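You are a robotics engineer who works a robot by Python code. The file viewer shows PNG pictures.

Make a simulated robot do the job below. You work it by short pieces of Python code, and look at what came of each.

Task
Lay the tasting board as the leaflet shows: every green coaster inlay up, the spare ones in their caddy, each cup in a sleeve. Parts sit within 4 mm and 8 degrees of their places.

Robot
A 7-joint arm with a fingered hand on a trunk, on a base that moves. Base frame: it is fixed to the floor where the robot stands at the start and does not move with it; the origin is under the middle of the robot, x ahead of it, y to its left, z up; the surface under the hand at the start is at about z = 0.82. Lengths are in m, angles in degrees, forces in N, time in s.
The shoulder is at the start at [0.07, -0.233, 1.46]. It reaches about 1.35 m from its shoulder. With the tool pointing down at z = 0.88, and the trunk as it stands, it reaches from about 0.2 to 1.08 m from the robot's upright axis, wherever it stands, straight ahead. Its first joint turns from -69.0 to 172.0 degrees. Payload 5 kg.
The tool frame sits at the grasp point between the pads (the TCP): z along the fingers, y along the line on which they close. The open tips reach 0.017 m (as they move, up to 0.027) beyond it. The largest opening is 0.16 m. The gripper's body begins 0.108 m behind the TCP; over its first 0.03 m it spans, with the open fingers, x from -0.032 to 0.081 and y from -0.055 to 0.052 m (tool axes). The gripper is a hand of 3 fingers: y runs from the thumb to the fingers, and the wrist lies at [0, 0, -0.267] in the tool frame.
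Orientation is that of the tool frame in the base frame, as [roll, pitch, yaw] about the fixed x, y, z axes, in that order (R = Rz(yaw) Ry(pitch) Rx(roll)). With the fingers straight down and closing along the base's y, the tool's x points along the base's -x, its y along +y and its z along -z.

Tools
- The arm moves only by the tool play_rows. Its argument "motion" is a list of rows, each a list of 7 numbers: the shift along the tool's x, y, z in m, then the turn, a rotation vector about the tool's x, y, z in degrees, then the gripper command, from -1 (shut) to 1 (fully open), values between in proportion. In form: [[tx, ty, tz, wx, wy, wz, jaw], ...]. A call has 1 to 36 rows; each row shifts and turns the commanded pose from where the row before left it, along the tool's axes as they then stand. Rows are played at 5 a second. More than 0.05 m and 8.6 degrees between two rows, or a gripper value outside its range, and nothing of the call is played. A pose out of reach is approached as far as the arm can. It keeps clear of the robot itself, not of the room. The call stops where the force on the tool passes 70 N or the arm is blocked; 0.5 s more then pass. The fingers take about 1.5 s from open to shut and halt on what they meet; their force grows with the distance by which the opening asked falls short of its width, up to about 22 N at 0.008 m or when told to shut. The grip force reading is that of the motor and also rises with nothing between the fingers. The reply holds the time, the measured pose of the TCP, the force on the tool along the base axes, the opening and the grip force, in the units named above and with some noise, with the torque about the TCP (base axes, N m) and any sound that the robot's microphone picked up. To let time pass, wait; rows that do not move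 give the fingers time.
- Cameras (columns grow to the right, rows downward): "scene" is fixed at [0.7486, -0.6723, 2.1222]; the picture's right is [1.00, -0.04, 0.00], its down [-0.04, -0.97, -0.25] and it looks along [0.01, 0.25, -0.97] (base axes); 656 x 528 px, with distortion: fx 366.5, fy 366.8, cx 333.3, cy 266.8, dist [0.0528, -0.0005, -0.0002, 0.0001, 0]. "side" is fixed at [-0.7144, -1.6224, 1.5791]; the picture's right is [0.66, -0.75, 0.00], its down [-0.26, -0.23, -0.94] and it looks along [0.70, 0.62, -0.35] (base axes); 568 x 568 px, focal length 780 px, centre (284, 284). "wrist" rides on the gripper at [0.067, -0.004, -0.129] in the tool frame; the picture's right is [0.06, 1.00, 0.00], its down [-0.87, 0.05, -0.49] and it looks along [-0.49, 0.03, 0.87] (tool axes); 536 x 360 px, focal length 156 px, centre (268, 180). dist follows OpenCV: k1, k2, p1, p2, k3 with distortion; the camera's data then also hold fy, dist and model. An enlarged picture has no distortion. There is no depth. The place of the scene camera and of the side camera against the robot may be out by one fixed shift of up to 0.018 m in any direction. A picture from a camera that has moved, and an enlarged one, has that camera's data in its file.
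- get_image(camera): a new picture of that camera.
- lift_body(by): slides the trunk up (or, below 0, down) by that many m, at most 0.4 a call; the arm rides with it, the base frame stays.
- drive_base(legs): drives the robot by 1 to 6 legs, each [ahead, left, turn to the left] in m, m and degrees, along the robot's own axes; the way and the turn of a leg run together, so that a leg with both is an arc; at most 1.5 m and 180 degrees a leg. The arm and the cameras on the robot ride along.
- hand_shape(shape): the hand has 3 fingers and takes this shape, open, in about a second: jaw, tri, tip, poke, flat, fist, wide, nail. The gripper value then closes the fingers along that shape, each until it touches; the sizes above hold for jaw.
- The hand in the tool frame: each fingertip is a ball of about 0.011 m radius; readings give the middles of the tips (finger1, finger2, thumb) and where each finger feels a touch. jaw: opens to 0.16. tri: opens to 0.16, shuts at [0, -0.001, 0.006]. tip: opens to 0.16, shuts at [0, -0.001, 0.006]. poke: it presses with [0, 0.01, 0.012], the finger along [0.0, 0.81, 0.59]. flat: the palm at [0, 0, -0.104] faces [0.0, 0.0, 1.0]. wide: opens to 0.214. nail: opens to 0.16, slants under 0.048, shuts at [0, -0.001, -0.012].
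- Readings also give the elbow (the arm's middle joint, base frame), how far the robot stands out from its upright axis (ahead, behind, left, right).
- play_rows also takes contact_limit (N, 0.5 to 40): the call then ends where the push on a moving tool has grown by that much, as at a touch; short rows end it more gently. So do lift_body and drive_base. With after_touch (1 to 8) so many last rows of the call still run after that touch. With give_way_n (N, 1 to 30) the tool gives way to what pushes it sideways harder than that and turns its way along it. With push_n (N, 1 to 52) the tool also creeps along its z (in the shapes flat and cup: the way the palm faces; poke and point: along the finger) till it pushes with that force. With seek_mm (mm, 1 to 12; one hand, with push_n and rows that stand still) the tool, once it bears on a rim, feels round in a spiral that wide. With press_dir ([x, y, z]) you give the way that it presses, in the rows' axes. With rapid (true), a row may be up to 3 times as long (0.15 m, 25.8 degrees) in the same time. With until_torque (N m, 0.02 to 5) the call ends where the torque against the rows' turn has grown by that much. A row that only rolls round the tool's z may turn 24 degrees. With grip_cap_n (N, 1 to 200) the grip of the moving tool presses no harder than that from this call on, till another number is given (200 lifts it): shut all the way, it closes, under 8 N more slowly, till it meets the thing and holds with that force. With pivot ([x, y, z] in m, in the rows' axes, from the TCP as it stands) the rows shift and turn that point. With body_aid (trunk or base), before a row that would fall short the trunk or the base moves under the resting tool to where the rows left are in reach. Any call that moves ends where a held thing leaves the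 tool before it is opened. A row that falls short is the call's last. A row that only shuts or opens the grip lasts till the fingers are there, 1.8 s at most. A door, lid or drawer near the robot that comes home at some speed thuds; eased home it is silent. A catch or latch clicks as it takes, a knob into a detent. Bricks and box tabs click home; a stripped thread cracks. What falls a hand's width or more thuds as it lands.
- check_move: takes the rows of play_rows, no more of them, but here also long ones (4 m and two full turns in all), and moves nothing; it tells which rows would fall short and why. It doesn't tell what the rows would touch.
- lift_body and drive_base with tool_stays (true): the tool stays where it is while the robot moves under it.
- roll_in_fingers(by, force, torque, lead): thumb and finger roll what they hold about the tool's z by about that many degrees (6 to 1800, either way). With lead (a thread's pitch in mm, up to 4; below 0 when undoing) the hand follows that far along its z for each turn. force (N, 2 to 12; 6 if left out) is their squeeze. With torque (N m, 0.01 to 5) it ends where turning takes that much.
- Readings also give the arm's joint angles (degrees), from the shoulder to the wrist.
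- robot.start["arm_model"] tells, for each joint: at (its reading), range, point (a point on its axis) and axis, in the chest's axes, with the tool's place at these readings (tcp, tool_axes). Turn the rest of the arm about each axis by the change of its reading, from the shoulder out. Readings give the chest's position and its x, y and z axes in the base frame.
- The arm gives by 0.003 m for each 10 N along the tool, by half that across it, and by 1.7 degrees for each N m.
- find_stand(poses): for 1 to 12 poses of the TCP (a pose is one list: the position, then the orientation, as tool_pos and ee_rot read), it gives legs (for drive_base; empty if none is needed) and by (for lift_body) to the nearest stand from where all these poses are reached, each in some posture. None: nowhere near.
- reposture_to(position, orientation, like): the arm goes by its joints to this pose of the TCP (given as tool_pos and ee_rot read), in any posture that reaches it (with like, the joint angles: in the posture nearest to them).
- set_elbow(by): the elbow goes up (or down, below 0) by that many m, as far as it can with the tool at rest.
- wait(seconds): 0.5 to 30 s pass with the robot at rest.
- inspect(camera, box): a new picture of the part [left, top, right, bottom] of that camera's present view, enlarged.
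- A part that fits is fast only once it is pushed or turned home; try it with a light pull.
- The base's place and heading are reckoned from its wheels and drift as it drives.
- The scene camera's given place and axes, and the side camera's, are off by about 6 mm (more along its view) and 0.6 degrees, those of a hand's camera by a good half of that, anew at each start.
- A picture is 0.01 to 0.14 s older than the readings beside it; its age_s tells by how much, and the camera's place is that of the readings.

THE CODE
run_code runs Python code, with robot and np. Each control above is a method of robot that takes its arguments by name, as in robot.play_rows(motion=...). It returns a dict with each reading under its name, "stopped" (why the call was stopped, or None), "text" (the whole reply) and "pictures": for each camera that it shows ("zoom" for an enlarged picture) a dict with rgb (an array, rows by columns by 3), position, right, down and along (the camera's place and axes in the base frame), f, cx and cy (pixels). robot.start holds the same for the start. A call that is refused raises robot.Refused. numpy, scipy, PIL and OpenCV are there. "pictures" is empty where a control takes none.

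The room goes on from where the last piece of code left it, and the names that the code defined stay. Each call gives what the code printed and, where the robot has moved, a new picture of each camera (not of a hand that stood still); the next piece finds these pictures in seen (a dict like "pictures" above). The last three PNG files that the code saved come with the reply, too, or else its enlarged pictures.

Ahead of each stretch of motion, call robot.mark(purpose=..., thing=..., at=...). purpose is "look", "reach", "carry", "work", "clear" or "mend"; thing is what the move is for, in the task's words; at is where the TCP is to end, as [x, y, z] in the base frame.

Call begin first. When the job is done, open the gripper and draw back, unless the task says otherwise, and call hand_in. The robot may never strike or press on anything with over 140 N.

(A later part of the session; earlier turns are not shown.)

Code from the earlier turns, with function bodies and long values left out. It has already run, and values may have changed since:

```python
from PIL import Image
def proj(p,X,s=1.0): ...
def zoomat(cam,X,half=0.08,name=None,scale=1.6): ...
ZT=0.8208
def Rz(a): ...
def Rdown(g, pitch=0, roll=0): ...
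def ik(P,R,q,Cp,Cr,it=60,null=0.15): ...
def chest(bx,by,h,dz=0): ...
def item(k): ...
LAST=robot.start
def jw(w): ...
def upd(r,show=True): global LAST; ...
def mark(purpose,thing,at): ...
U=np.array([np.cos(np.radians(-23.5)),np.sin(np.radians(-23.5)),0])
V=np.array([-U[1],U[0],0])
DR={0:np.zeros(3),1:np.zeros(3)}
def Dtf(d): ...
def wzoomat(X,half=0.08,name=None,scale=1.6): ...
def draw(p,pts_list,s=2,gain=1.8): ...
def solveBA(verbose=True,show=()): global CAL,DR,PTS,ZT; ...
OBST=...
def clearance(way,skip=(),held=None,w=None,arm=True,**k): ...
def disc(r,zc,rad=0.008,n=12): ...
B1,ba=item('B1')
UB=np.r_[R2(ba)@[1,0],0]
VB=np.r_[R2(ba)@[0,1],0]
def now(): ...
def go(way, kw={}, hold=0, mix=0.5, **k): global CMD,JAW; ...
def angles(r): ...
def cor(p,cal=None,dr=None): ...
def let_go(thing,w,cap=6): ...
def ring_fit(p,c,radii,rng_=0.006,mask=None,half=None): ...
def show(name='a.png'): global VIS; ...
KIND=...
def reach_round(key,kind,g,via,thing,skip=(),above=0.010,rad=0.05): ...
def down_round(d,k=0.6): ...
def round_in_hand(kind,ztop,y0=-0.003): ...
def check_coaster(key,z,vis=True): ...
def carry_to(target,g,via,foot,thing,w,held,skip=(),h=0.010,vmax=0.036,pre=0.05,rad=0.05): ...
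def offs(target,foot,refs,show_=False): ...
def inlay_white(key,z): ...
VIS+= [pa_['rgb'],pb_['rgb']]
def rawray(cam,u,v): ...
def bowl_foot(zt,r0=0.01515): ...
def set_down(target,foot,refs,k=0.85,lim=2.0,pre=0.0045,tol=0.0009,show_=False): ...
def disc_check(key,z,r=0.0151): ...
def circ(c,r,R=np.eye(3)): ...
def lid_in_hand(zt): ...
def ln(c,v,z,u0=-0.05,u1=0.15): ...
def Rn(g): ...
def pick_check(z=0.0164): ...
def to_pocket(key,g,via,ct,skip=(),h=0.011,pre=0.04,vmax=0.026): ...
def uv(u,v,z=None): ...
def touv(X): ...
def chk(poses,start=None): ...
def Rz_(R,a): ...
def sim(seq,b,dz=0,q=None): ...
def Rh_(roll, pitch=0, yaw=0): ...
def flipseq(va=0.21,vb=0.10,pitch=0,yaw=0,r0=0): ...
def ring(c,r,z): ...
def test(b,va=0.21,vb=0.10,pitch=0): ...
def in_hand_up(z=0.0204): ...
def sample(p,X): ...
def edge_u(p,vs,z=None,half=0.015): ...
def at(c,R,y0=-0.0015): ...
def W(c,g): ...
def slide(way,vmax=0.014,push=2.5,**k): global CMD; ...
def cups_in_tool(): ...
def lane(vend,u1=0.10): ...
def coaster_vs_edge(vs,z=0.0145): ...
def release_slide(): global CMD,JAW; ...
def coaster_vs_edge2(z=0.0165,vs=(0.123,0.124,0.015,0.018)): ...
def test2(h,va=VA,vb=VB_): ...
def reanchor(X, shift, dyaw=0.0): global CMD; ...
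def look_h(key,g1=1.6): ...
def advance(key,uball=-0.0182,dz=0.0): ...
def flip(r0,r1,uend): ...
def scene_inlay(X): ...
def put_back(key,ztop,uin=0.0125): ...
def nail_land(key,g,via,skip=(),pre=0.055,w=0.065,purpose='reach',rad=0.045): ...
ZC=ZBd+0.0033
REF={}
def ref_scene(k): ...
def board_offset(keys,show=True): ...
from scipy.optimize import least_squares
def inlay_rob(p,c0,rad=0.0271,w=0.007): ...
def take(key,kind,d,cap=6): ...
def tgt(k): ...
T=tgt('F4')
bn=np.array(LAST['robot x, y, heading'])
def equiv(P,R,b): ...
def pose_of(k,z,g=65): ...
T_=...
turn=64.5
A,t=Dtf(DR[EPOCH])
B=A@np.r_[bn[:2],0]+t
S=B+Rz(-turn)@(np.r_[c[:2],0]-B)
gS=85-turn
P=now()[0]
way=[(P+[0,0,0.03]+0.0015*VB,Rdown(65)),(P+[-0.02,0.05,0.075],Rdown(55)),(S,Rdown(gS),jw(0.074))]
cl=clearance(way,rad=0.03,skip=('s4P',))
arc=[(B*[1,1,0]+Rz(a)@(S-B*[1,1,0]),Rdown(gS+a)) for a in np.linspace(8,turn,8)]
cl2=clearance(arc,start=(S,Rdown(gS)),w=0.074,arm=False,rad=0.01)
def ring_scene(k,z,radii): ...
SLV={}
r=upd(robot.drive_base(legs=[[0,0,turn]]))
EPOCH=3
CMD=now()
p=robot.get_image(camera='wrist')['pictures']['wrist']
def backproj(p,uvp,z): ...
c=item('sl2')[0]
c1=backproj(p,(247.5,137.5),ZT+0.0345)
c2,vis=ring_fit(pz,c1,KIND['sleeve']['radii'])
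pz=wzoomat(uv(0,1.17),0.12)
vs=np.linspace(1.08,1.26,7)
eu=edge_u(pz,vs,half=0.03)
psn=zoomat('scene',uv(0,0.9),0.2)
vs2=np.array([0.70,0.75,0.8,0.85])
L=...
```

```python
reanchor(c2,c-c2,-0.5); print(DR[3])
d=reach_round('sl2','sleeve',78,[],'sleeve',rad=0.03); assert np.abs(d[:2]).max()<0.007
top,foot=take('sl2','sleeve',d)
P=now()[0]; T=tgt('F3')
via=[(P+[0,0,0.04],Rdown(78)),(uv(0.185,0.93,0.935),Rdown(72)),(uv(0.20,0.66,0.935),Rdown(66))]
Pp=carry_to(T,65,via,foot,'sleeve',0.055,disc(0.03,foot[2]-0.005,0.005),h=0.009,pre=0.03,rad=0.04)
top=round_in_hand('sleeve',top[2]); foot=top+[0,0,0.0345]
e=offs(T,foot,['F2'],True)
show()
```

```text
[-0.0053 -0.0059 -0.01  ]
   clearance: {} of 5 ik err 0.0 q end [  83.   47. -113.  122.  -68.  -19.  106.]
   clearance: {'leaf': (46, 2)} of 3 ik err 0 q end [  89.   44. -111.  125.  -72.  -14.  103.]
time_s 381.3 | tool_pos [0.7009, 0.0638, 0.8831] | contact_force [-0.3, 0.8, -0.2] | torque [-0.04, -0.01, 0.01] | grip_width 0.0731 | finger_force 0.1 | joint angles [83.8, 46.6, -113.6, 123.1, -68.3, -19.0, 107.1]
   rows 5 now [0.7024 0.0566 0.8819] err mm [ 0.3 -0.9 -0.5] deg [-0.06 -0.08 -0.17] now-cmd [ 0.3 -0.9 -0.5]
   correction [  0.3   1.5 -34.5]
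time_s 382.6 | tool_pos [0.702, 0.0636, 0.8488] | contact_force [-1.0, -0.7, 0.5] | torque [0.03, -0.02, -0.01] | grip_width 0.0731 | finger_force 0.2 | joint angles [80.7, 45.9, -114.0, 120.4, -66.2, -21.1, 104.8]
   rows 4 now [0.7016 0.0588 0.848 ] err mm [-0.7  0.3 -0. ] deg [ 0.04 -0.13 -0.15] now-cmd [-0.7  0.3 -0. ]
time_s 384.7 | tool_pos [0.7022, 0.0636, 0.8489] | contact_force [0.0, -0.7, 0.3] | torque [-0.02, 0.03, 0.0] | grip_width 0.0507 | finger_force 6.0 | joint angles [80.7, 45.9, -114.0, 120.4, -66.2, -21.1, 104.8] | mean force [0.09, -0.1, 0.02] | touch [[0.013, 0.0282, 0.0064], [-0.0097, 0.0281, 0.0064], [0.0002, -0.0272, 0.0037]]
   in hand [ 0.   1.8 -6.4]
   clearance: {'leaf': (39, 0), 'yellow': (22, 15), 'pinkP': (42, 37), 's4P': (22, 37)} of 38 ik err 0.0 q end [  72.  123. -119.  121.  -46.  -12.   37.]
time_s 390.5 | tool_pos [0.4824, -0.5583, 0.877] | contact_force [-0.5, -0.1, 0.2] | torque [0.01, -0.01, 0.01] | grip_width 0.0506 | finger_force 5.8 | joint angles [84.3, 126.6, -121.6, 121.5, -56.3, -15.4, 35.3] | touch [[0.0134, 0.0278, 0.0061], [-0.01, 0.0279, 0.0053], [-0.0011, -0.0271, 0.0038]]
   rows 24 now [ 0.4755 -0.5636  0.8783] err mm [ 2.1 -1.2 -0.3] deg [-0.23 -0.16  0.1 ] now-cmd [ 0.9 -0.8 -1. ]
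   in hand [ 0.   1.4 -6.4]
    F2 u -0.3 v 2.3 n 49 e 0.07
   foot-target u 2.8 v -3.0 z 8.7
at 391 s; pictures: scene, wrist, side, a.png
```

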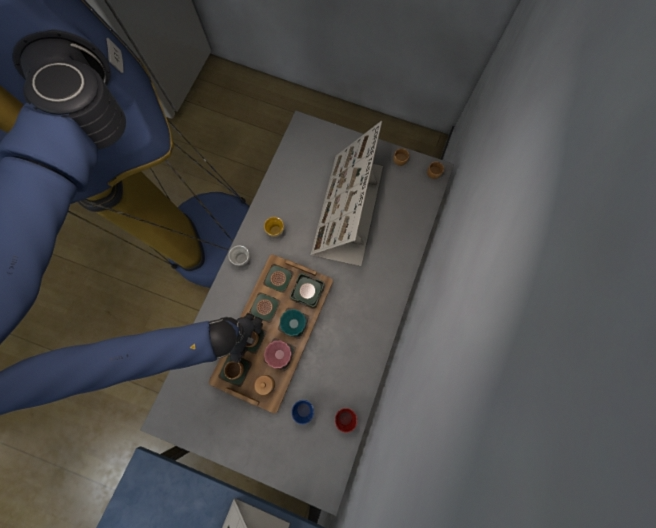

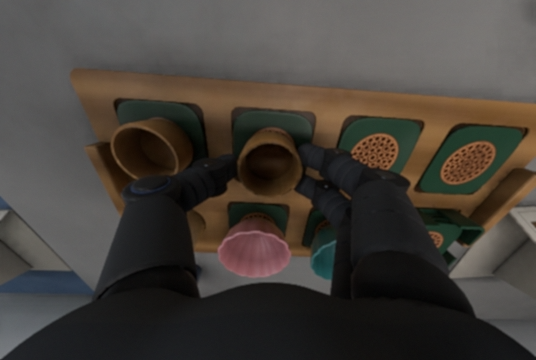

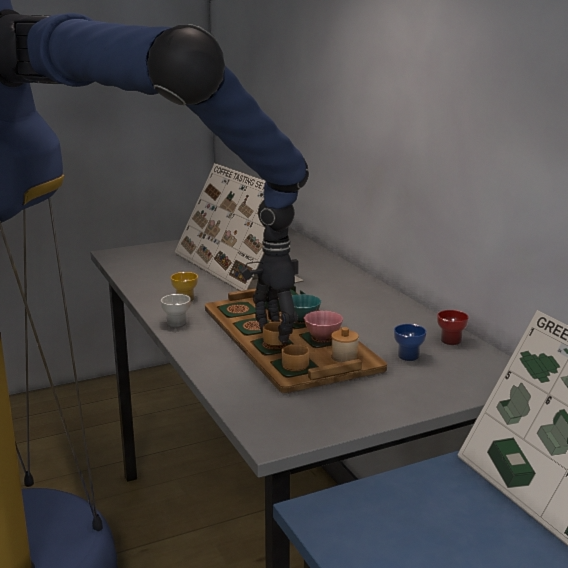

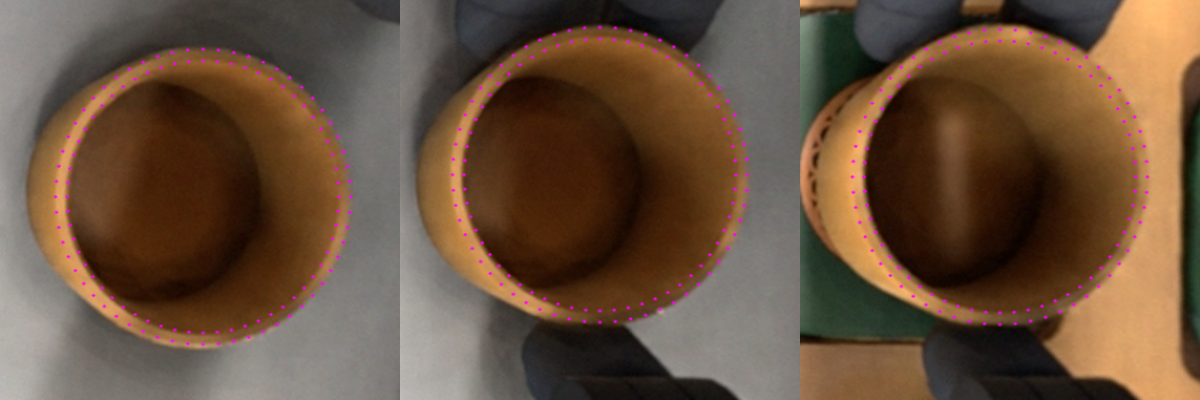

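```python
e=set_down(T,foot,['F2'],k=0.8,lim=2.0,pre=0.005)
assert np.linalg.norm(e[:2])<0.002 and LAST['stopped']
r=let_go('sleeve',0.070); angles(r); OBST['s3P']=(np.r_[T[:2],ZC+0.0345],0.0285)
print({k:touv(PTS[k]).round(3) for k in('leafBL','leafBR','leafTL','leafTR')})
P=now()[0]; c=item('sl3')[0]
for g in (45,66,85):
    via=[(P+[0,0,0.05],Rdown(65)),(P+[0.04,0.0,0.075],Rdown(65),jw(0.074)),((0.87,-0.455,0.94),Rdown(66)),(uv(0.585,0.78,0.925),Rdown(66)),(uv(0.57,1.13,0.925),Rdown(66)),(np.r_[c[:2],0.92],Rdown(g))]
    clearance(via+[(np.r_[c[:2],0.847],Rdown(g))],skip=('sl3','s3P'),rad=0.04); print(chk([w[:2] for w in via]+[(np.r_[c[:2],0.847],Rdown(g))])[:120])
show()
```

```text
foot-target u 2.8 v -3.0 z 8.7
time_s 391.2 | tool_pos [0.4819, -0.555, 0.874] | contact_force [-1.1, -0.8, 0.0] | torque [-0.01, 0.02, 0.02] | grip_width 0.0506 | finger_force 5.7 | joint angles [85.5, 126.6, -122.8, 121.5, -56.5, -16.3, 35.3] | touch [[0.0132, 0.0283, 0.0061], [-0.0099, 0.0281, 0.006], [-0.0019, -0.0275, 0.004]]
   rows 2 now [ 0.4744 -0.5586  0.8745] err mm [ 0.9  1.  -1.1] deg [-0.33 -0.07  0.12] now-cmd [ 0.9  1.  -1.1]
   foot-target u 0.8 v 1.4 z 4.8
time_s 392.7 | tool_pos [0.4811, -0.5546, 0.8676] | contact_force [-0.7, -0.6, -0.3] | torque [0.0, 0.01, -0.02] | grip_width 0.0506 | finger_force 6.3 | joint angles [85.5, 126.4, -123.6, 121.1, -55.6, -16.4, 35.0] | touch [[0.0133, 0.0278, 0.0056], [-0.0099, 0.0279, 0.0054], [-0.0008, -0.0267, 0.0037]]
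   >> stopped in row 5: the force on the tool changed by as much as was asked; the commanded pose now lies on the row's line, as far along as the tool got {}
   rows 5 now [ 0.4732 -0.5602  0.868 ] err mm [0.7 0.1 2.3] deg [-0.21 -0.01  0.1 ] now-cmd [0.7 0.1 0. ]
   foot-target u 0.4 v 1.0 z -1.6
time_s 394.6 | tool_pos [0.481, -0.5548, 0.8672] | contact_force [-0.4, 1.0, -0.5] | torque [-0.01, 0.02, 0.03] | grip_width 0.0696 | finger_force 0.0 | joint angles [85.4, 126.4, -123.7, 121.1, -55.5, -16.4, 34.9] | mean force [0.01, -0.03, -0.12]
   tips [[0.0149, 0.045, 0.0054], [-0.0151, 0.0448, 0.0057], [0.0006, -0.047, 0.0055]] angles [None, None, None]
{'leafBL': array([0.232, 1.159]), 'leafBR': array([0.292, 0.744]), 'leafTL': array([0.38 , 1.179]), 'leafTR': array([0.441, 0.763])}
   clearance: {'leaf': (45, 58), 'tealP': (36, 12), 'pinkP': (37, 9), 's4P': (20, 0)} of 59 ik err 0.0 q end [ 74.  32. -93.  62. -74.  -7.  96.]
every row is in reach
fingertips at the last pose, as now bent (base frame): [[1.078, 0.166, 0.843], [1.099, 0.145, 0.84
   clearance: {'leaf': (43, 53), 'tealP': (36, 12), 'pinkP': (37, 9), 's4P': (20, 0)} of 59 ik err 0.0 q end [ 75.  32. -96.  62. -73.  -5.  76.]
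every row is in reach
fingertips at the last pose, as now bent (base frame): [[1.061, 0.171, 0.843], [1.089, 0.159, 0.84
   clearance: {'leaf': (38, 54), 'tealP': (36, 12), 'pinkP': (37, 9), 's4P': (20, 0)} of 59 ik err 0.0 q end [ 76.  32. -98.  63. -71.  -3.  58.]
every row is in reach
fingertips at the last pose, as now bent (base frame): [[1.046, 0.17, 0.843], [1.076, 0.167, 0.843
at 395 s; pictures: scene, wrist, side, a.png
```

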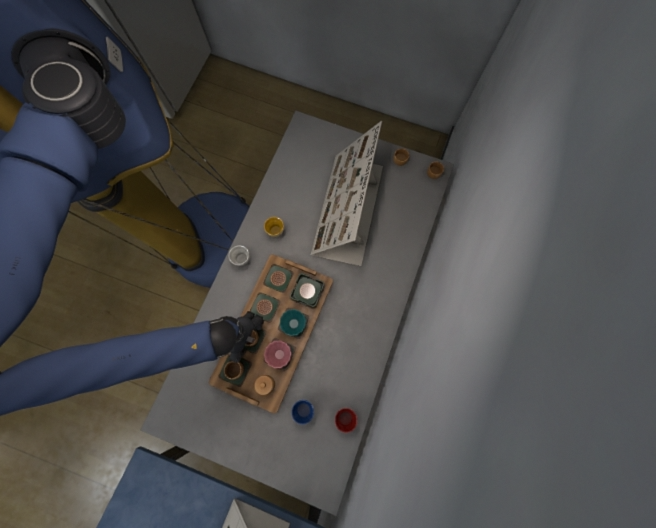

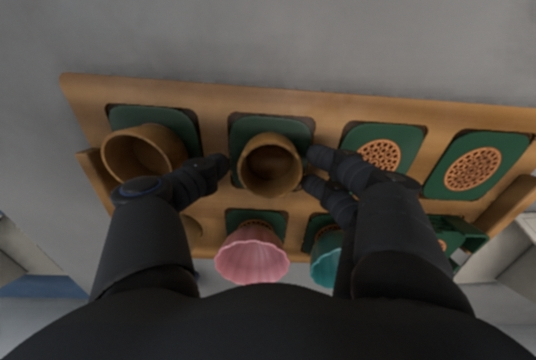

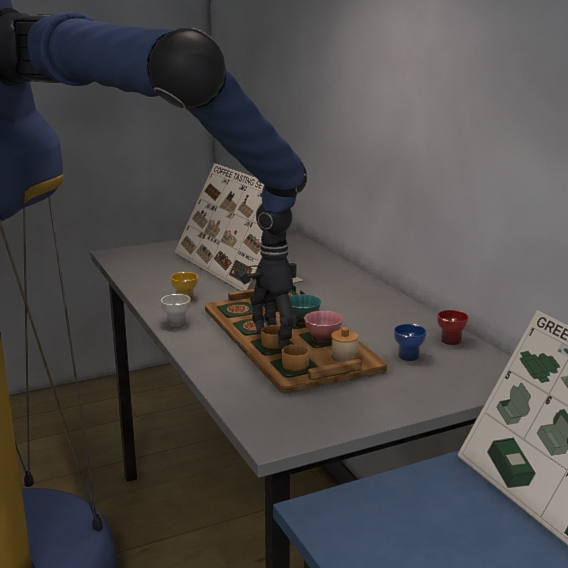

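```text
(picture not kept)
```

```python
P=now()[0]
via=[(P+[0,0,0.05],Rdown(65)),(P+[0.04,0.0,0.075],Rdown(65),jw(0.074)),((0.87,-0.455,0.94),Rdown(66)),(uv(0.585,0.78,0.925),Rdown(66)),(uv(0.565,1.14,0.925),Rdown(64))]
d=reach_round('sl3','sleeve',62,via,'sleeve',skip=('s3P',),rad=0.04)
SLV['F3']=ring_scene('F3',ZC+0.0345,KIND['sleeve']['radii'])
show()
```

```text
clearance: {'leaf': (46, 28), 'tealP': (36, 12), 'pinkP': (37, 8), 's4P': (20, 0)} of 57 ik err 0.0 q end [ 77.  33. -95.  65. -75.  -5.  81.]
   clearance: {} of 3 ik err 0 q end [  85.  126. -124.  121.  -56.  -16.   35.]
time_s 401.7 | tool_pos [1.0576, 0.1246, 0.8849] | contact_force [0.2, 0.0, 0.9] | torque [-0.04, -0.03, 0.01] | grip_width 0.073 | finger_force 0.2 | joint angles [83.6, 33.4, -105.9, 70.1, -69.7, 1.0, 86.8]
   rows 30 now [1.0577 0.1151 0.8846] err mm [ 1.  -0.3  2.1] deg [-0.03 -0.04 -0.03] now-cmd [0.7 1.6 2.2]
   correction [ -4.4   0.5 -37.1]
   F3: from pocket u 0.5 v 0.4 | from coaster u -0.0 v 0.3
at 402 s; pictures: scene, wrist, side, a.png
```

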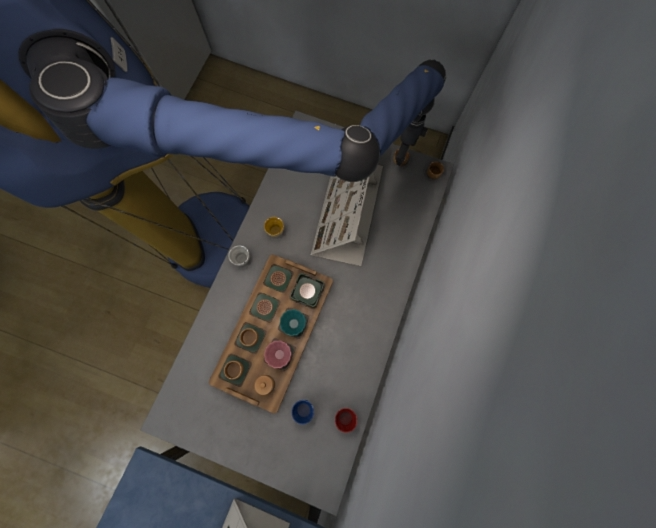

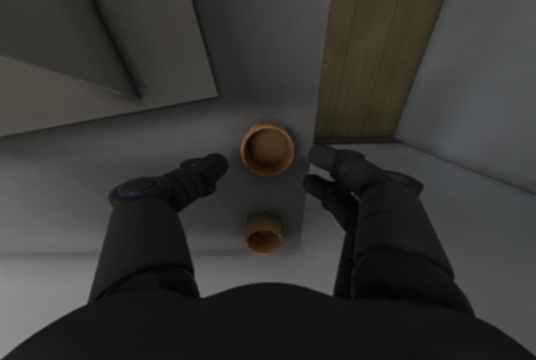

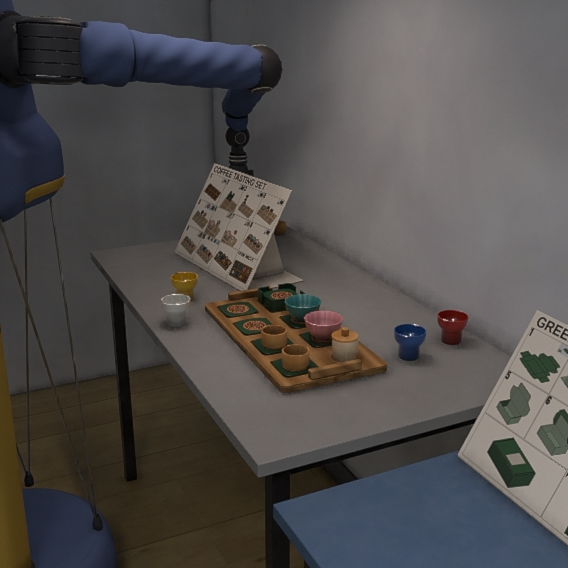

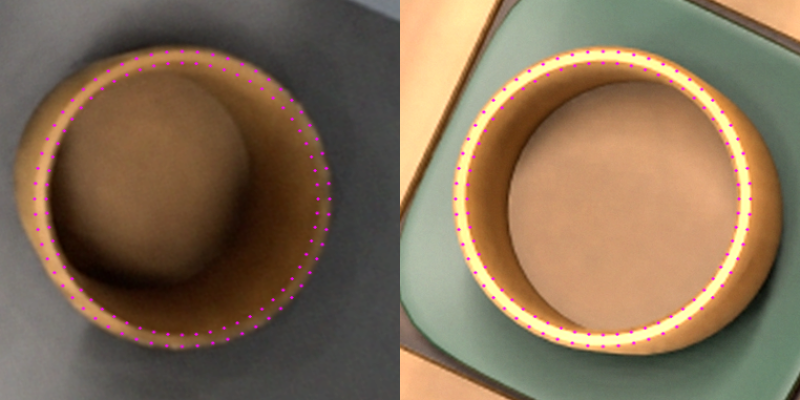

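```python
top,foot=take('sl3','sleeve',d)
P=now()[0]; T=tgt('F2')
via=[(P+[0,0,0.025],Rdown(62)),(uv(0.565,1.15,0.89),Rdown(64)),(uv(0.585,0.78,0.90),Rdown(66)),(uv(0.53,0.62,0.935),Rdown(66)),(uv(0.33,0.55,0.942),Rdown(65))]
Pp=carry_to(T,65,via,foot,'sleeve',0.055,disc(0.03,foot[2]-0.005,0.005),h=0.009,pre=0.055,rad=0.04)
top=round_in_hand('sleeve',top[2]); foot=top+[0,0,0.0345]
e=set_down(T,foot,['F1'],k=0.8,lim=2.0,pre=0.005,show_=True)
assert np.linalg.norm(e[:2])<0.002 and LAST['stopped']
r=let_go('sleeve',0.070); angles(r); OBST['s2P']=(np.r_[T[:2],ZC+0.0345],0.0285)
show()
```

```text
time_s 403.0 | tool_pos [1.0542, 0.1247, 0.8474] | contact_force [0.8, 0.5, 0.5] | torque [0.0, 0.01, 0.01] | grip_width 0.073 | finger_force 0.0 | joint angles [80.9, 32.7, -106.0, 68.3, -67.6, 0.0, 85.9]
   rows 4 now [1.0553 0.1143 0.8485] err mm [1.4 0.4 3.2] deg [-0.06 -0.06  0.04] now-cmd [1.4 0.4 3.2]
time_s 404.5 | tool_pos [1.0542, 0.1247, 0.8475] | contact_force [0.3, 0.0, 0.0] | torque [0.01, 0.02, 0.0] | grip_width 0.051 | finger_force 5.9 | joint angles [80.9, 32.7, -105.9, 68.3, -67.6, 0.0, 85.9] | mean force [0.08, 0.11, -0.04] | touch [[0.0129, 0.0279, 0.0058], [-0.0103, 0.0283, 0.006], [0.0023, -0.0268, 0.0039]]
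   in hand [ 0.6  3.  -5.9]
   clearance: {'sl4': (31, 6), 'tealP': (20, 47), 'caddyP': (40, 40), 's3P': (21, 53)} of 54 ik err 0.0 q end [  70.  114. -116.  128.  -49.  -19.   52.]
time_s 412.3 | tool_pos [0.5262, -0.4541, 0.8773] | contact_force [-0.6, 0.4, -1.4] | torque [-0.05, 0.0, 0.0] | grip_width 0.0502 | finger_force 6.1 | joint angles [90.5, 117.7, -126.5, 127.8, -60.3, -21.8, 50.7] | touch [[0.0131, 0.0285, 0.0061], [-0.0101, 0.0281, 0.0058], [0.0024, -0.0277, 0.0047]]
   rows 33 now [ 0.5202 -0.458   0.8777] err mm [-1.3  1.4 -1.3] deg [-0.11  0.13  0.02] now-cmd [-0.4  1.5  0.3]
   in hand [-0.2  1.  -5.9]
    F1 u -1.5 v 1.8 n 45 e 0.10
   foot-target u 0.5 v -3.1 z 7.7
time_s 413.0 | tool_pos [0.5276, -0.4518, 0.8745] | contact_force [0.2, 0.1, -0.6] | torque [-0.01, 0.0, 0.01] | grip_width 0.0502 | finger_force 5.6 | joint angles [90.5, 117.4, -126.9, 127.8, -60.1, -21.9, 50.9] | touch [[0.0128, 0.0275, 0.0062], [-0.0098, 0.0278, 0.0065], [0.0018, -0.0272, 0.0056]]
   rows 2 now [ 0.5204 -0.4559  0.8744] err mm [-0.9  1.3 -0.4] deg [-0.16  0.23 -0.02] now-cmd [-0.9  1.3 -0.4]
   foot-target u 0.5 v -0.1 z 4.4
time_s 414.2 | tool_pos [0.5277, -0.4516, 0.8676] | contact_force [0.7, 0.3, 0.8] | torque [0.06, -0.01, 0.02] | grip_width 0.0502 | finger_force 5.9 | joint angles [90.6, 116.9, -128.1, 127.0, -58.7, -22.1, 50.3] | touch [[0.0124, 0.0277, 0.0054], [-0.0099, 0.0272, 0.0062], [0.0018, -0.0263, 0.0046]]
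   rows 4 now [ 0.5226 -0.4567  0.8669] err mm [1.3 0.4 1.5] deg [-0.07  0.05 -0.03] now-cmd [1.3 0.4 1.5]
   foot-target u 1.5 v -0.8 z -3.2
Traceback (most recent call last):
  File "code139", line 7, in <module>
    assert np.linalg.norm(e[:2])<0.002 and LAST['stopped']
           ^^^^^^^^^^^^^^^^^^^^^^^^^^^^^^^^^^^^^^^^^^^^^^^
AssertionError
at 414 s; pictures: scene, wrist, side, 1507_zoom.png, 1512_zoom.png, 1517_zoom.png
```

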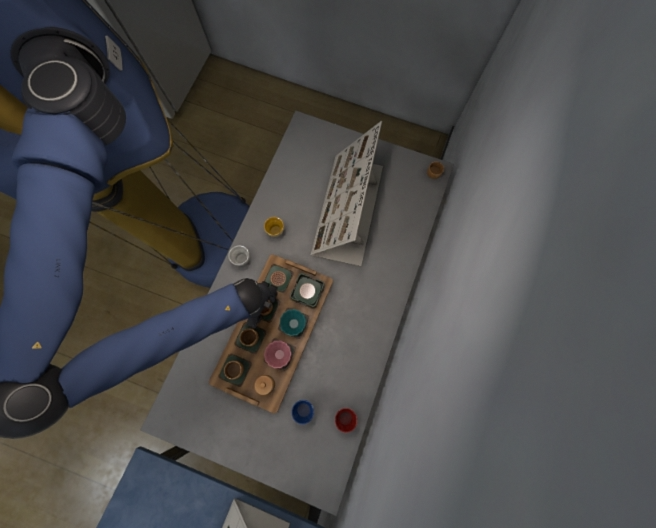

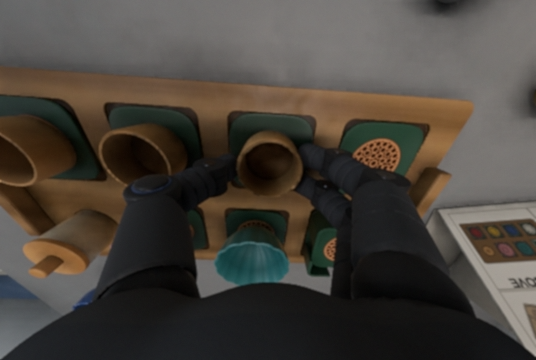

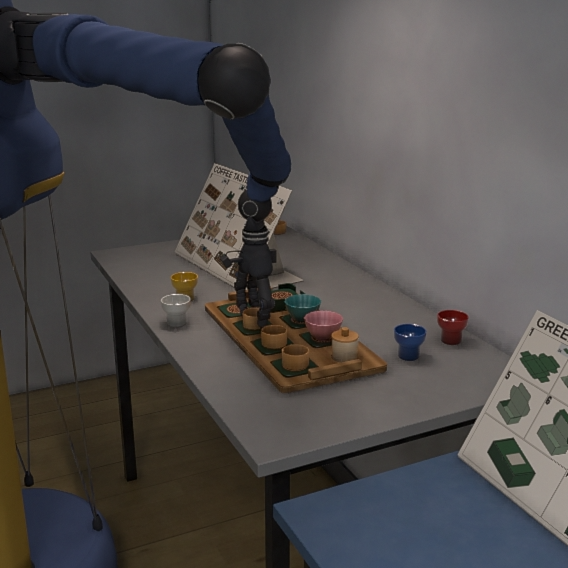

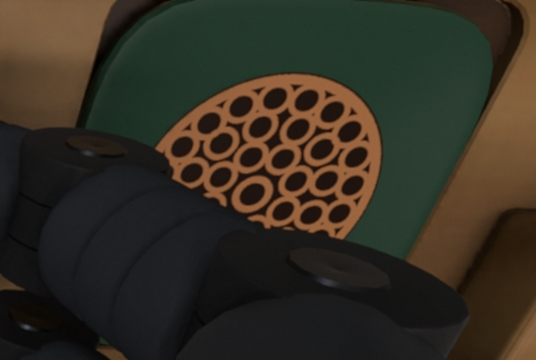

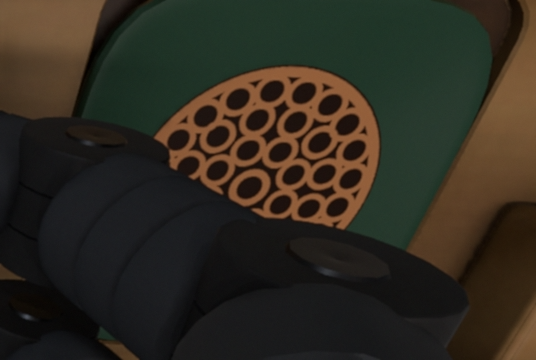

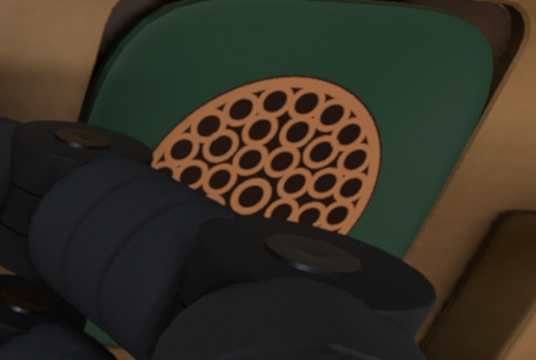

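```python
ps=zoomat('side',T+[0,0,0.02],0.06); Image.fromarray(draw(ps,[],1.5,2.4)).save('b.png')
P,R=now(); p=wzoomat(T+[0,0,0.02],0.055); Image.fromarray(draw(p,[(ring(T,0.0285,ZC),(255,0,0)),(ring(T,0.0285,ZC+0.0345),(255,255,0))],2,2.4)).save('c.png')
top2=round_in_hand('sleeve',top[2]); print(LAST['fingertips'])
show()
```

```text
in hand [ 0.2  3.  -5.9]
[[0.0154, 0.0355, 0.0057], [-0.0156, 0.0334, 0.0057], [0.0005, -0.036, 0.0055]]
at 414 s; pictures: b.png, c.png, a.png
```

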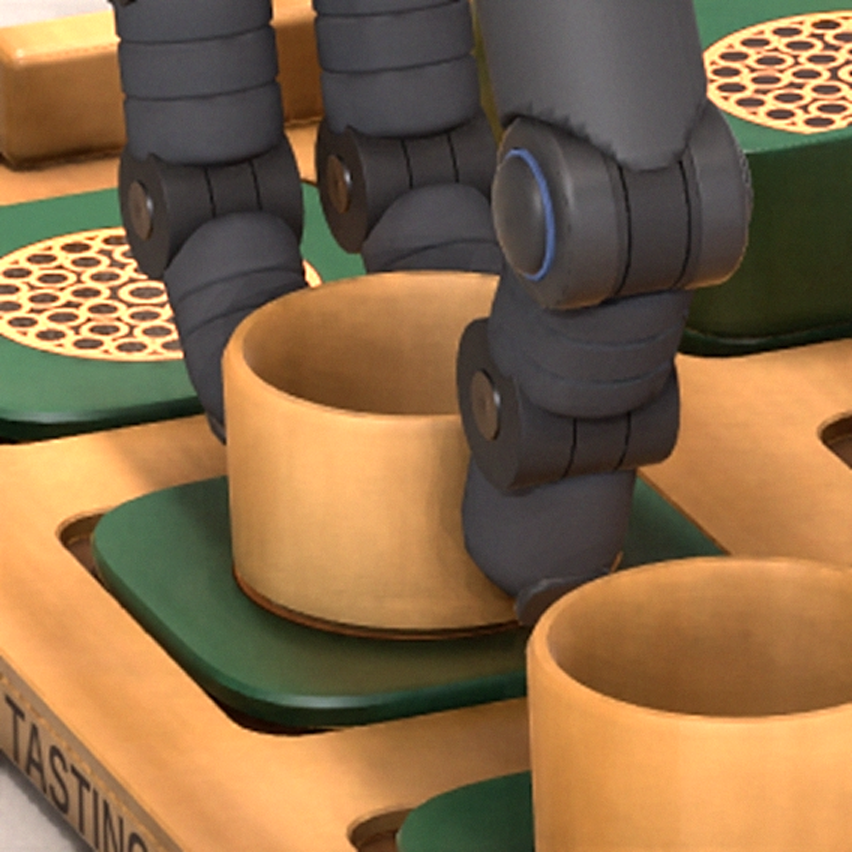

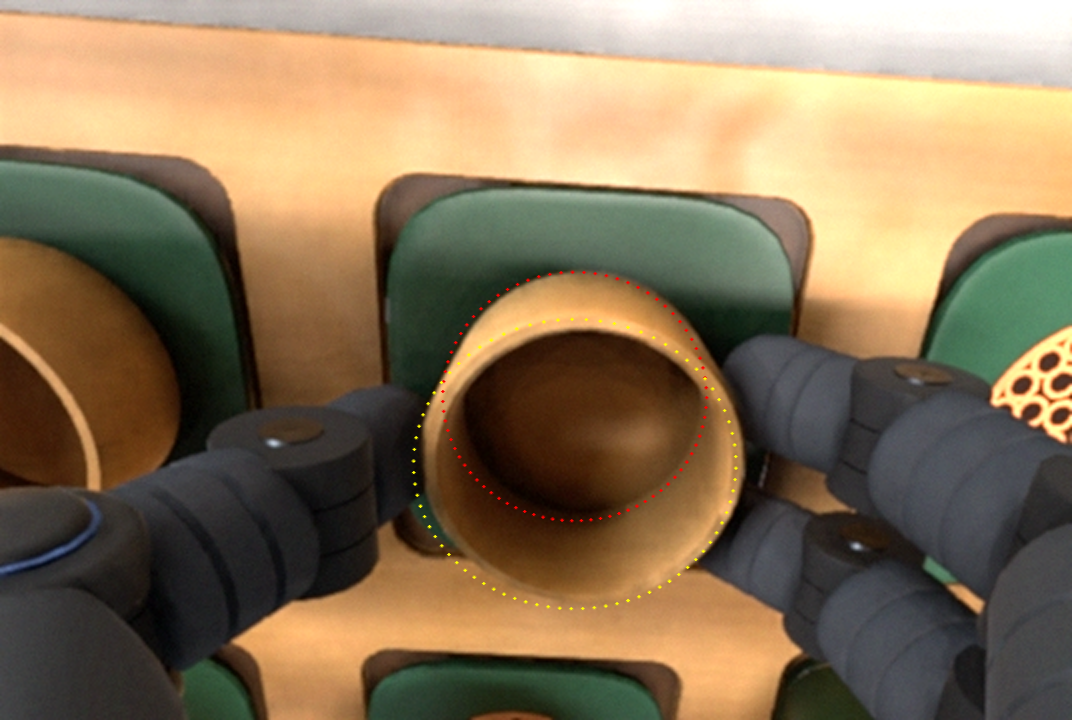

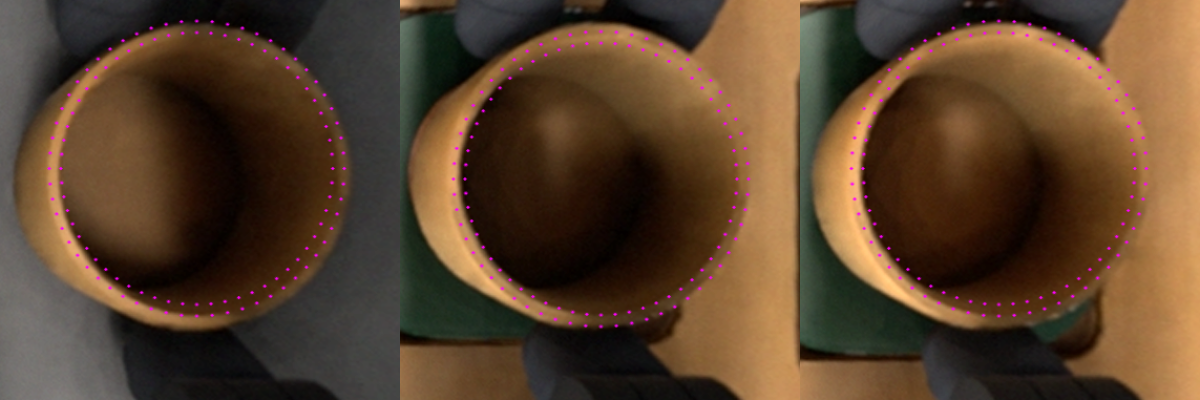

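```python
r=let_go('sleeve',0.070); angles(r); OBST['s2P']=(np.r_[T[:2],ZC+0.0345],0.0285)
P=now()[0]
via=[(P+[0,0,0.05],Rdown(65)),(P+[0.04,0.0,0.075],Rdown(65),jw(0.074)),((0.87,-0.455,0.94),Rdown(66)),(uv(0.585,0.78,0.925),Rdown(66)),(uv(0.595,1.12,0.92),Rdown(66))]
c=item('sl4')[0]; print(chk([w[:2] for w in via]+[(np.r_[c[:2],0.925],Rdown(66)),(np.r_[c[:2],0.847],Rdown(66))])[:120])
d=reach_round('sl4','sleeve',66,via,'sleeve',skip=('s2P',),rad=0.04)
SLV['F2']=ring_scene('F2',ZC+0.0345,KIND['sleeve']['radii'])
show()
```

```text
time_s 415.4 | tool_pos [0.5278, -0.4527, 0.8658] | contact_force [0.2, 0.5, -0.4] | torque [0.01, 0.01, 0.03] | grip_width 0.069 | finger_force 0.1 | joint angles [90.6, 116.7, -128.3, 127.0, -58.6, -22.2, 50.3] | mean force [-0.09, 0.19, 0.73]
   tips [[0.0142, 0.0454, 0.0061], [-0.015, 0.0449, 0.0062], [-0.0006, -0.0456, 0.0058]] angles [None, None, None]
every row is in reach
fingertips at the last pose, as now bent (base frame): [[1.187, 0.113, 0.847], [1.214, 0.102, 0.84
   clearance: {'leaf': (46, 25), 'wall': (19, 51), 'tealP': (34, 6), 's3P': (17, 0)} of 52 ik err 0.0 q end [  79.   23. -103.   31.  -72.    9.   57.]
   clearance: {'wall': (21, 0)} of 3 ik err 0 q end [  91.  117. -128.  127.  -59.  -22.   50.]
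time_s 421.9 | tool_pos [1.183, 0.0642, 0.885] | contact_force [0.3, -0.5, -0.2] | torque [-0.03, 0.01, -0.01] | grip_width 0.073 | finger_force 0.0 | joint angles [83.8, 26.5, -111.4, 42.9, -68.6, 13.0, 65.2]
   rows 27 now [1.1821 0.0514 0.8869] err mm [-1.3 -0.3  4.4] deg [ 0.01 -0.24  0.09] now-cmd [-0.7 -0.6  2.9]
   correction [ -0.7   0.1 -39.4]
   F2: from pocket u -0.7 v -1.0 | from coaster u 0.2 v -1.5
at 422 s; pictures: scene, wrist, side, a.png
```

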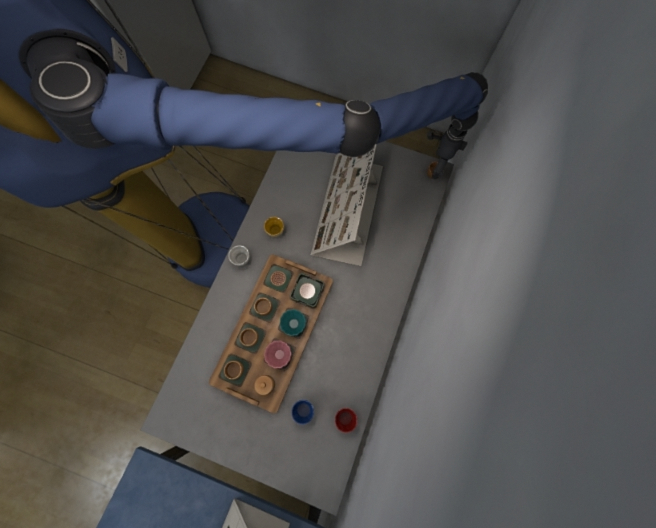

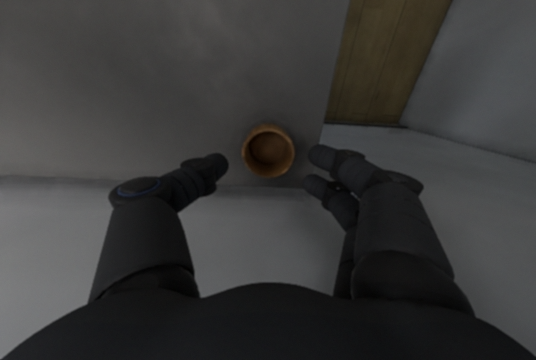

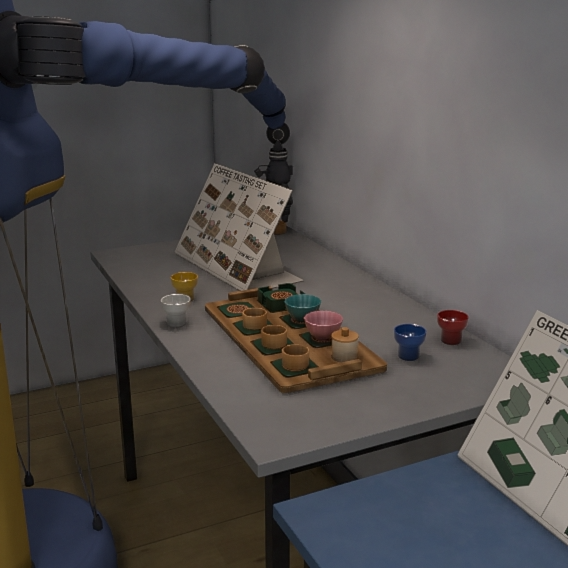

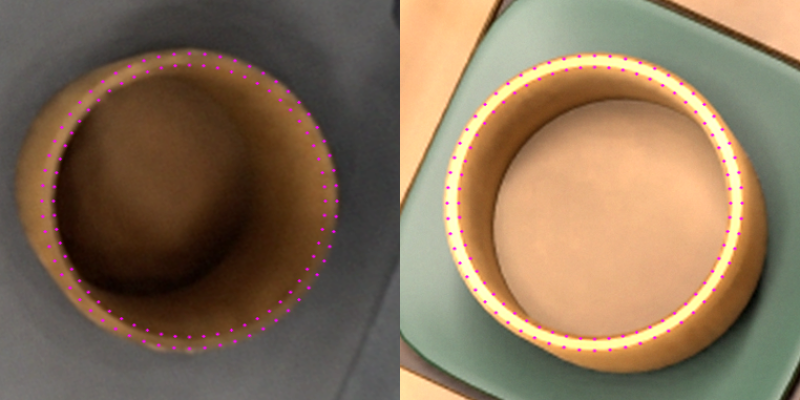

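```python
def coaster_rob(p,c0,ang=None,w=0.006,a=0.0418,n=4.15,vis=False):
    ang=ba if ang is None else ang; c=np.r_[c0[:2],ZC-0.0011]; th_=np.linspace(0,2*np.pi,160,endpoint=False); x=np.array([c[0],c[1],ang])
    for ww in (w,0.003):
        Rr=Rz(x[2])[:2,:2]; rr=a/(np.abs(np.cos(th_))**n+np.abs(np.sin(th_))**n)**(1/n); E0=np.c_[rr*np.cos(th_),rr*np.sin(th_)]
        N=np.sign(E0)*np.abs(E0/a)**(n-1); N/=np.linalg.norm(N,axis=1)[:,None]; E0=E0@Rr.T+x[:2]; N=N@Rr.T
        rs=np.arange(-ww-0.002,ww+0.002,0.0002); X=np.concatenate([E0[:,None]+rs[None,:,None]*N[:,None],np.full((160,len(rs),1),c[2])],-1); S=sample(p,X)+2
        q=proj(cor(p),X.reshape(-1,3)).reshape(160,-1,2); H,W_=p['rgb'].shape[:2]; ok=((q[...,0]>1)&(q[...,0]<W_-2)&(q[...,1]>1)&(q[...,1]<H-2)).all(1)
        f=(S[...,1]-S[...,0])/S.sum(-1); gb=(S[...,1]-S[...,2])/S.sum(-1); rb=(S[...,0]-S[...,2])/S.sum(-1); pts=[]
        for i in np.where(ok)[0]:
            if f[i,:6].mean()<0.035 or gb[i,:6].mean()<0.005 or rb[i,-4:].mean()<0.04: continue
            G=S[i,:,1]; gr=-np.gradient(np.log(G))*1+(-np.gradient(f[i]))*4; out=np.where(f[i]<0.01)[0]
            if not len(out) or out[0]<6: continue
            k0=out[0]; lo=max(k0-7,1); k=lo+gr[lo:k0+2].argmax(); pts.append(X[i,k,:2])
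        pts=np.array(pts); assert len(pts)>20,len(pts)
        def res_(x):
            Q=(pts-x[:2])@Rz(x[2])[:2,:2]; return (((np.abs(Q)**n).sum(1))**(1/n)-a)*1000
        s=least_squares(res_,x,loss='soft_l1',f_scale=0.2,x_scale=[1e-3,1e-3,1]); x=s.x
    if vis: Image.fromarray(draw(p,[(np.c_[pts,np.full(len(pts),c[2])],(255,0,255))],2,2.4)).save('c.png')
    return np.r_[x[:2],ZC],x[2],len(pts),np.median(np.abs(s.fun))
for k in('F1','F2','F3','F4'):
    p=zoomat('scene',REF[k],0.065); c,an,n_,e=coaster_rob(p,REF[k]); print(k,'scene outline-inlay u %.1f v %.1f yaw %.1f n %d e %.2f'%((c-REF[k])@UB*1000,(c-REF[k])@VB*1000,an-ba,n_,e))
def board_offset(keys,show=True):
    k=keys[0]; p=wzoomat(REF[k],0.06); c,an,n_,e=coaster_rob(p,REF[k],vis=show); off=c-REF[k]
    if show: print('   ',k,'u %.1f v %.1f yaw %.1f n %d e %.2f'%(off@UB*1000,off@VB*1000,an-ba,n_,e))
    return off,p
top,foot=take('sl4','sleeve',d)
P=now()[0]; T=tgt('F1')
via=[(P+[0,0,0.025],Rdown(66)),(uv(0.595,1.13,0.89),Rdown(66)),(uv(0.585,0.78,0.90),Rdown(66)),(uv(0.53,0.61,0.93),Rdown(66)),(uv(0.34,0.595,0.935),Rdown(65))]
Pp=carry_to(T,65,via,foot,'sleeve',0.055,disc(0.03,foot[2]-0.005,0.005),h=0.009,pre=0.05,rad=0.04)
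top=round_in_hand('sleeve',top[2]); foot=top+[0,0,0.0345]
e=offs(T,foot,['F1'],True)
show()
```

```text
F1 scene outline-inlay u -0.4 v -0.2 yaw 0.2 n 134 e 0.18
F2 scene outline-inlay u -0.0 v -0.1 yaw 0.7 n 115 e 0.17
F3 scene outline-inlay u 0.1 v -0.1 yaw -0.8 n 115 e 0.16
F4 scene outline-inlay u 0.1 v -0.2 yaw 0.4 n 132 e 0.03
time_s 423.4 | tool_pos [1.1825, 0.0653, 0.8474] | contact_force [0.1, 0.5, 0.2] | torque [-0.01, -0.01, 0.0] | grip_width 0.073 | finger_force 0.0 | joint angles [80.8, 24.3, -111.6, 38.0, -66.7, 13.8, 63.5]
   rows 5 now [1.1814 0.0545 0.8485] err mm [-1.   2.3  3.9] deg [-0.08 -0.12  0.11] now-cmd [-1.   2.3  3.9]
time_s 424.9 | tool_pos [1.1825, 0.0652, 0.8476] | contact_force [0.7, -0.9, 0.1] | torque [0.03, -0.04, -0.02] | grip_width 0.0486 | finger_force 5.9 | joint angles [80.8, 24.3, -111.6, 38.1, -66.7, 13.7, 63.5] | mean force [0.05, 0.04, 0.06] | touch [[0.0121, 0.0286, 0.0056], [-0.0123, 0.0265, 0.006], [0.0013, -0.0262, 0.0044]]
   in hand [-0.4  2.6 -5.7]
   clearance: {'wall': (22, 0), 'tealP': (38, 42), 'caddyP': (32, 46), 's2P': (21, 50)} of 51 ik err 0.0 q end [  69.  102. -111.  132.  -54.  -23.   69.]
time_s 432.4 | tool_pos [0.5725, -0.35, 0.8798] | contact_force [-1.2, -0.4, -0.1] | torque [-0.03, -0.02, 0.0] | grip_width 0.0482 | finger_force 5.8 | joint angles [86.5, 102.8, -124.6, 132.3, -59.7, -23.9, 68.8] | touch [[0.0121, 0.0278, 0.0062], [-0.0117, 0.026, 0.0056], [0.0007, -0.027, 0.0049]]
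   rows 32 now [ 0.5692 -0.3562  0.879 ] err mm [ 0.2 -0.2 -0.2] deg [0.07 0.22 0.04] now-cmd [0.1 0.4 1.2]
   in hand [-0.8  0.4 -5.7]
    F1 u -0.2 v 1.0 yaw 0.1 n 73 e 0.15
   foot-target u 0.8 v -3.2 z 8.8
at 432 s; pictures: scene, wrist, side, c.png, a.png
```

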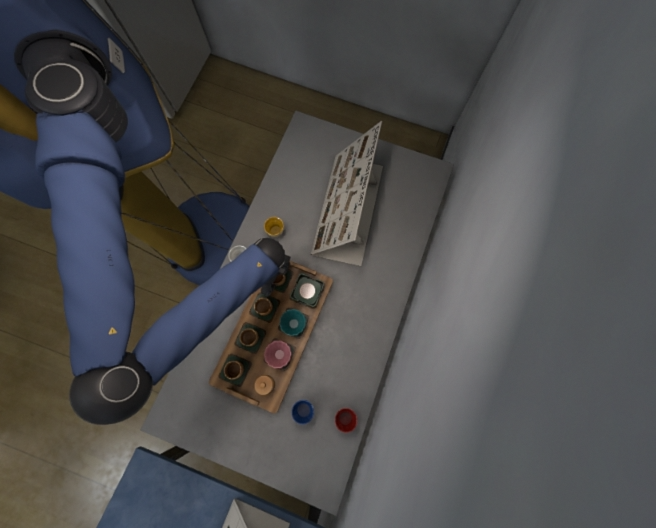

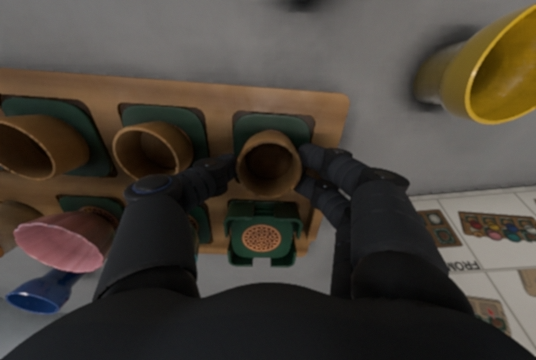

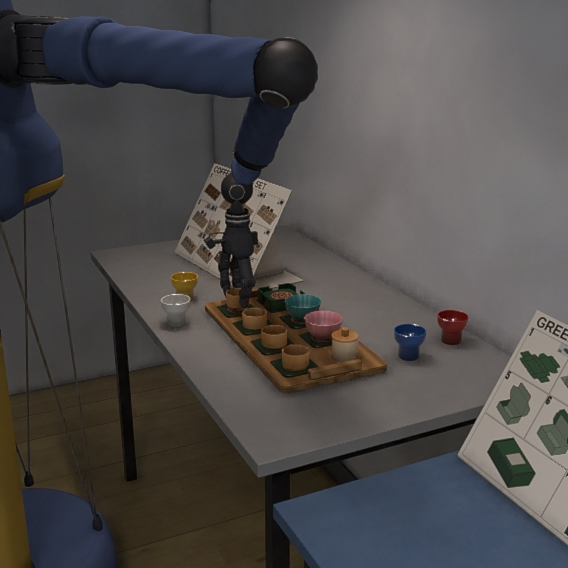

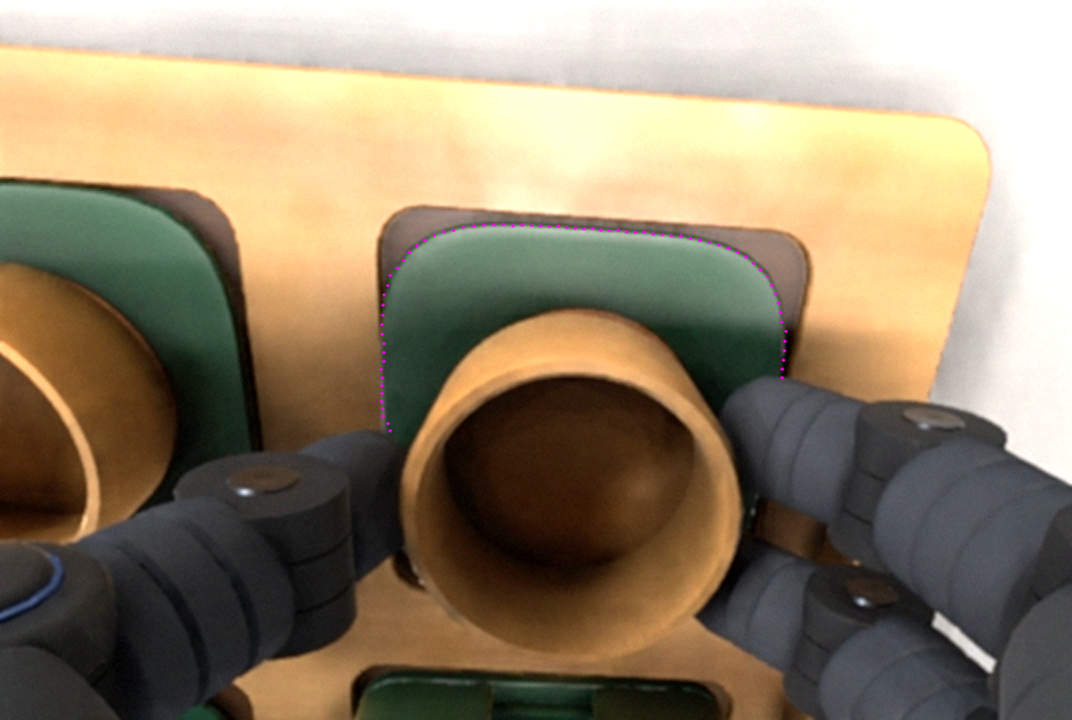

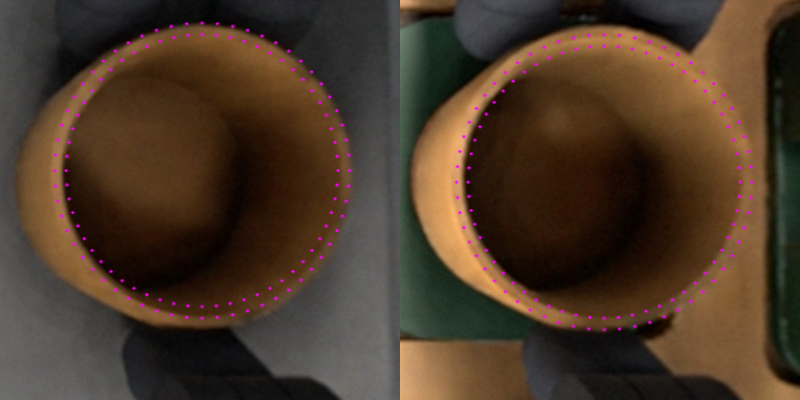

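```python
top=np.array([-0.0007,0.0011,top[2]]); foot=top+[0,0,0.0345]
e=set_down(T,foot,['F1'],k=0.8,lim=2.0,pre=0.004)
ps=zoomat('side',T+[0,0,0.02],0.06); Image.fromarray(draw(ps,[],1.2,2.4)).save('b.png')
if np.linalg.norm(e[:2])<0.002 and e[2]<0: r=let_go('sleeve',0.064); angles(r); OBST['s1P']=(np.r_[T[:2],ZC+0.0345],0.0285)
show()
```

```text
foot-target u 0.7 v -2.5 z 8.8
time_s 433.1 | tool_pos [0.5743, -0.3481, 0.8728] | contact_force [0.0, -0.4, -0.5] | torque [0.03, -0.02, 0.0] | grip_width 0.0482 | finger_force 6.2 | joint angles [86.3, 102.0, -125.1, 131.9, -58.8, -24.2, 69.0] | touch [[0.0121, 0.0276, 0.0057], [-0.0118, 0.0261, 0.0058], [0.0012, -0.0265, 0.0059]]
   rows 2 now [ 0.5711 -0.3534  0.8739] err mm [1.7 1.2 0.9] deg [-0.02  0.2   0.12] now-cmd [1.7 1.2 0.9]
   foot-target u 1.3 v 0.2 z 3.7
time_s 434.6 | tool_pos [0.5751, -0.3489, 0.8673] | contact_force [-1.2, 0.1, -0.3] | torque [0.02, 0.0, 0.0] | grip_width 0.0482 | finger_force 6.2 | joint angles [85.7, 101.5, -125.7, 131.5, -57.5, -24.6, 68.6] | touch [[0.0122, 0.0276, 0.0066], [-0.0121, 0.0266, 0.0061], [0.0005, -0.0264, 0.005]]
   >> stopped in row 4: the force on the tool changed by as much as was asked; the commanded pose now lies on the row's line, as far along as the tool got {}
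   rows 4 now [ 0.5696 -0.3533  0.8683] err mm [1.2 1.  4. ] deg [0.05 0.16 0.12] now-cmd [ 1.2  1.  -0. ]
   foot-target u 0.4 v -0.1 z -1.9
time_s 435.8 | tool_pos [0.5753, -0.3485, 0.8669] | contact_force [-0.4, 0.2, -1.0] | torque [-0.02, -0.02, 0.01] | grip_width 0.0639 | finger_force 0.1 | joint angles [85.6, 101.4, -125.8, 131.5, -57.4, -24.6, 68.6] | mean force [-0.01, -0.03, -0.14]
   tips [[0.0161, 0.0432, 0.0067], [-0.0149, 0.0414, 0.0062], [-0.0002, -0.0438, 0.0049]] angles [None, None, None]
at 436 s; pictures: scene, wrist, side, b.png, a.png
```

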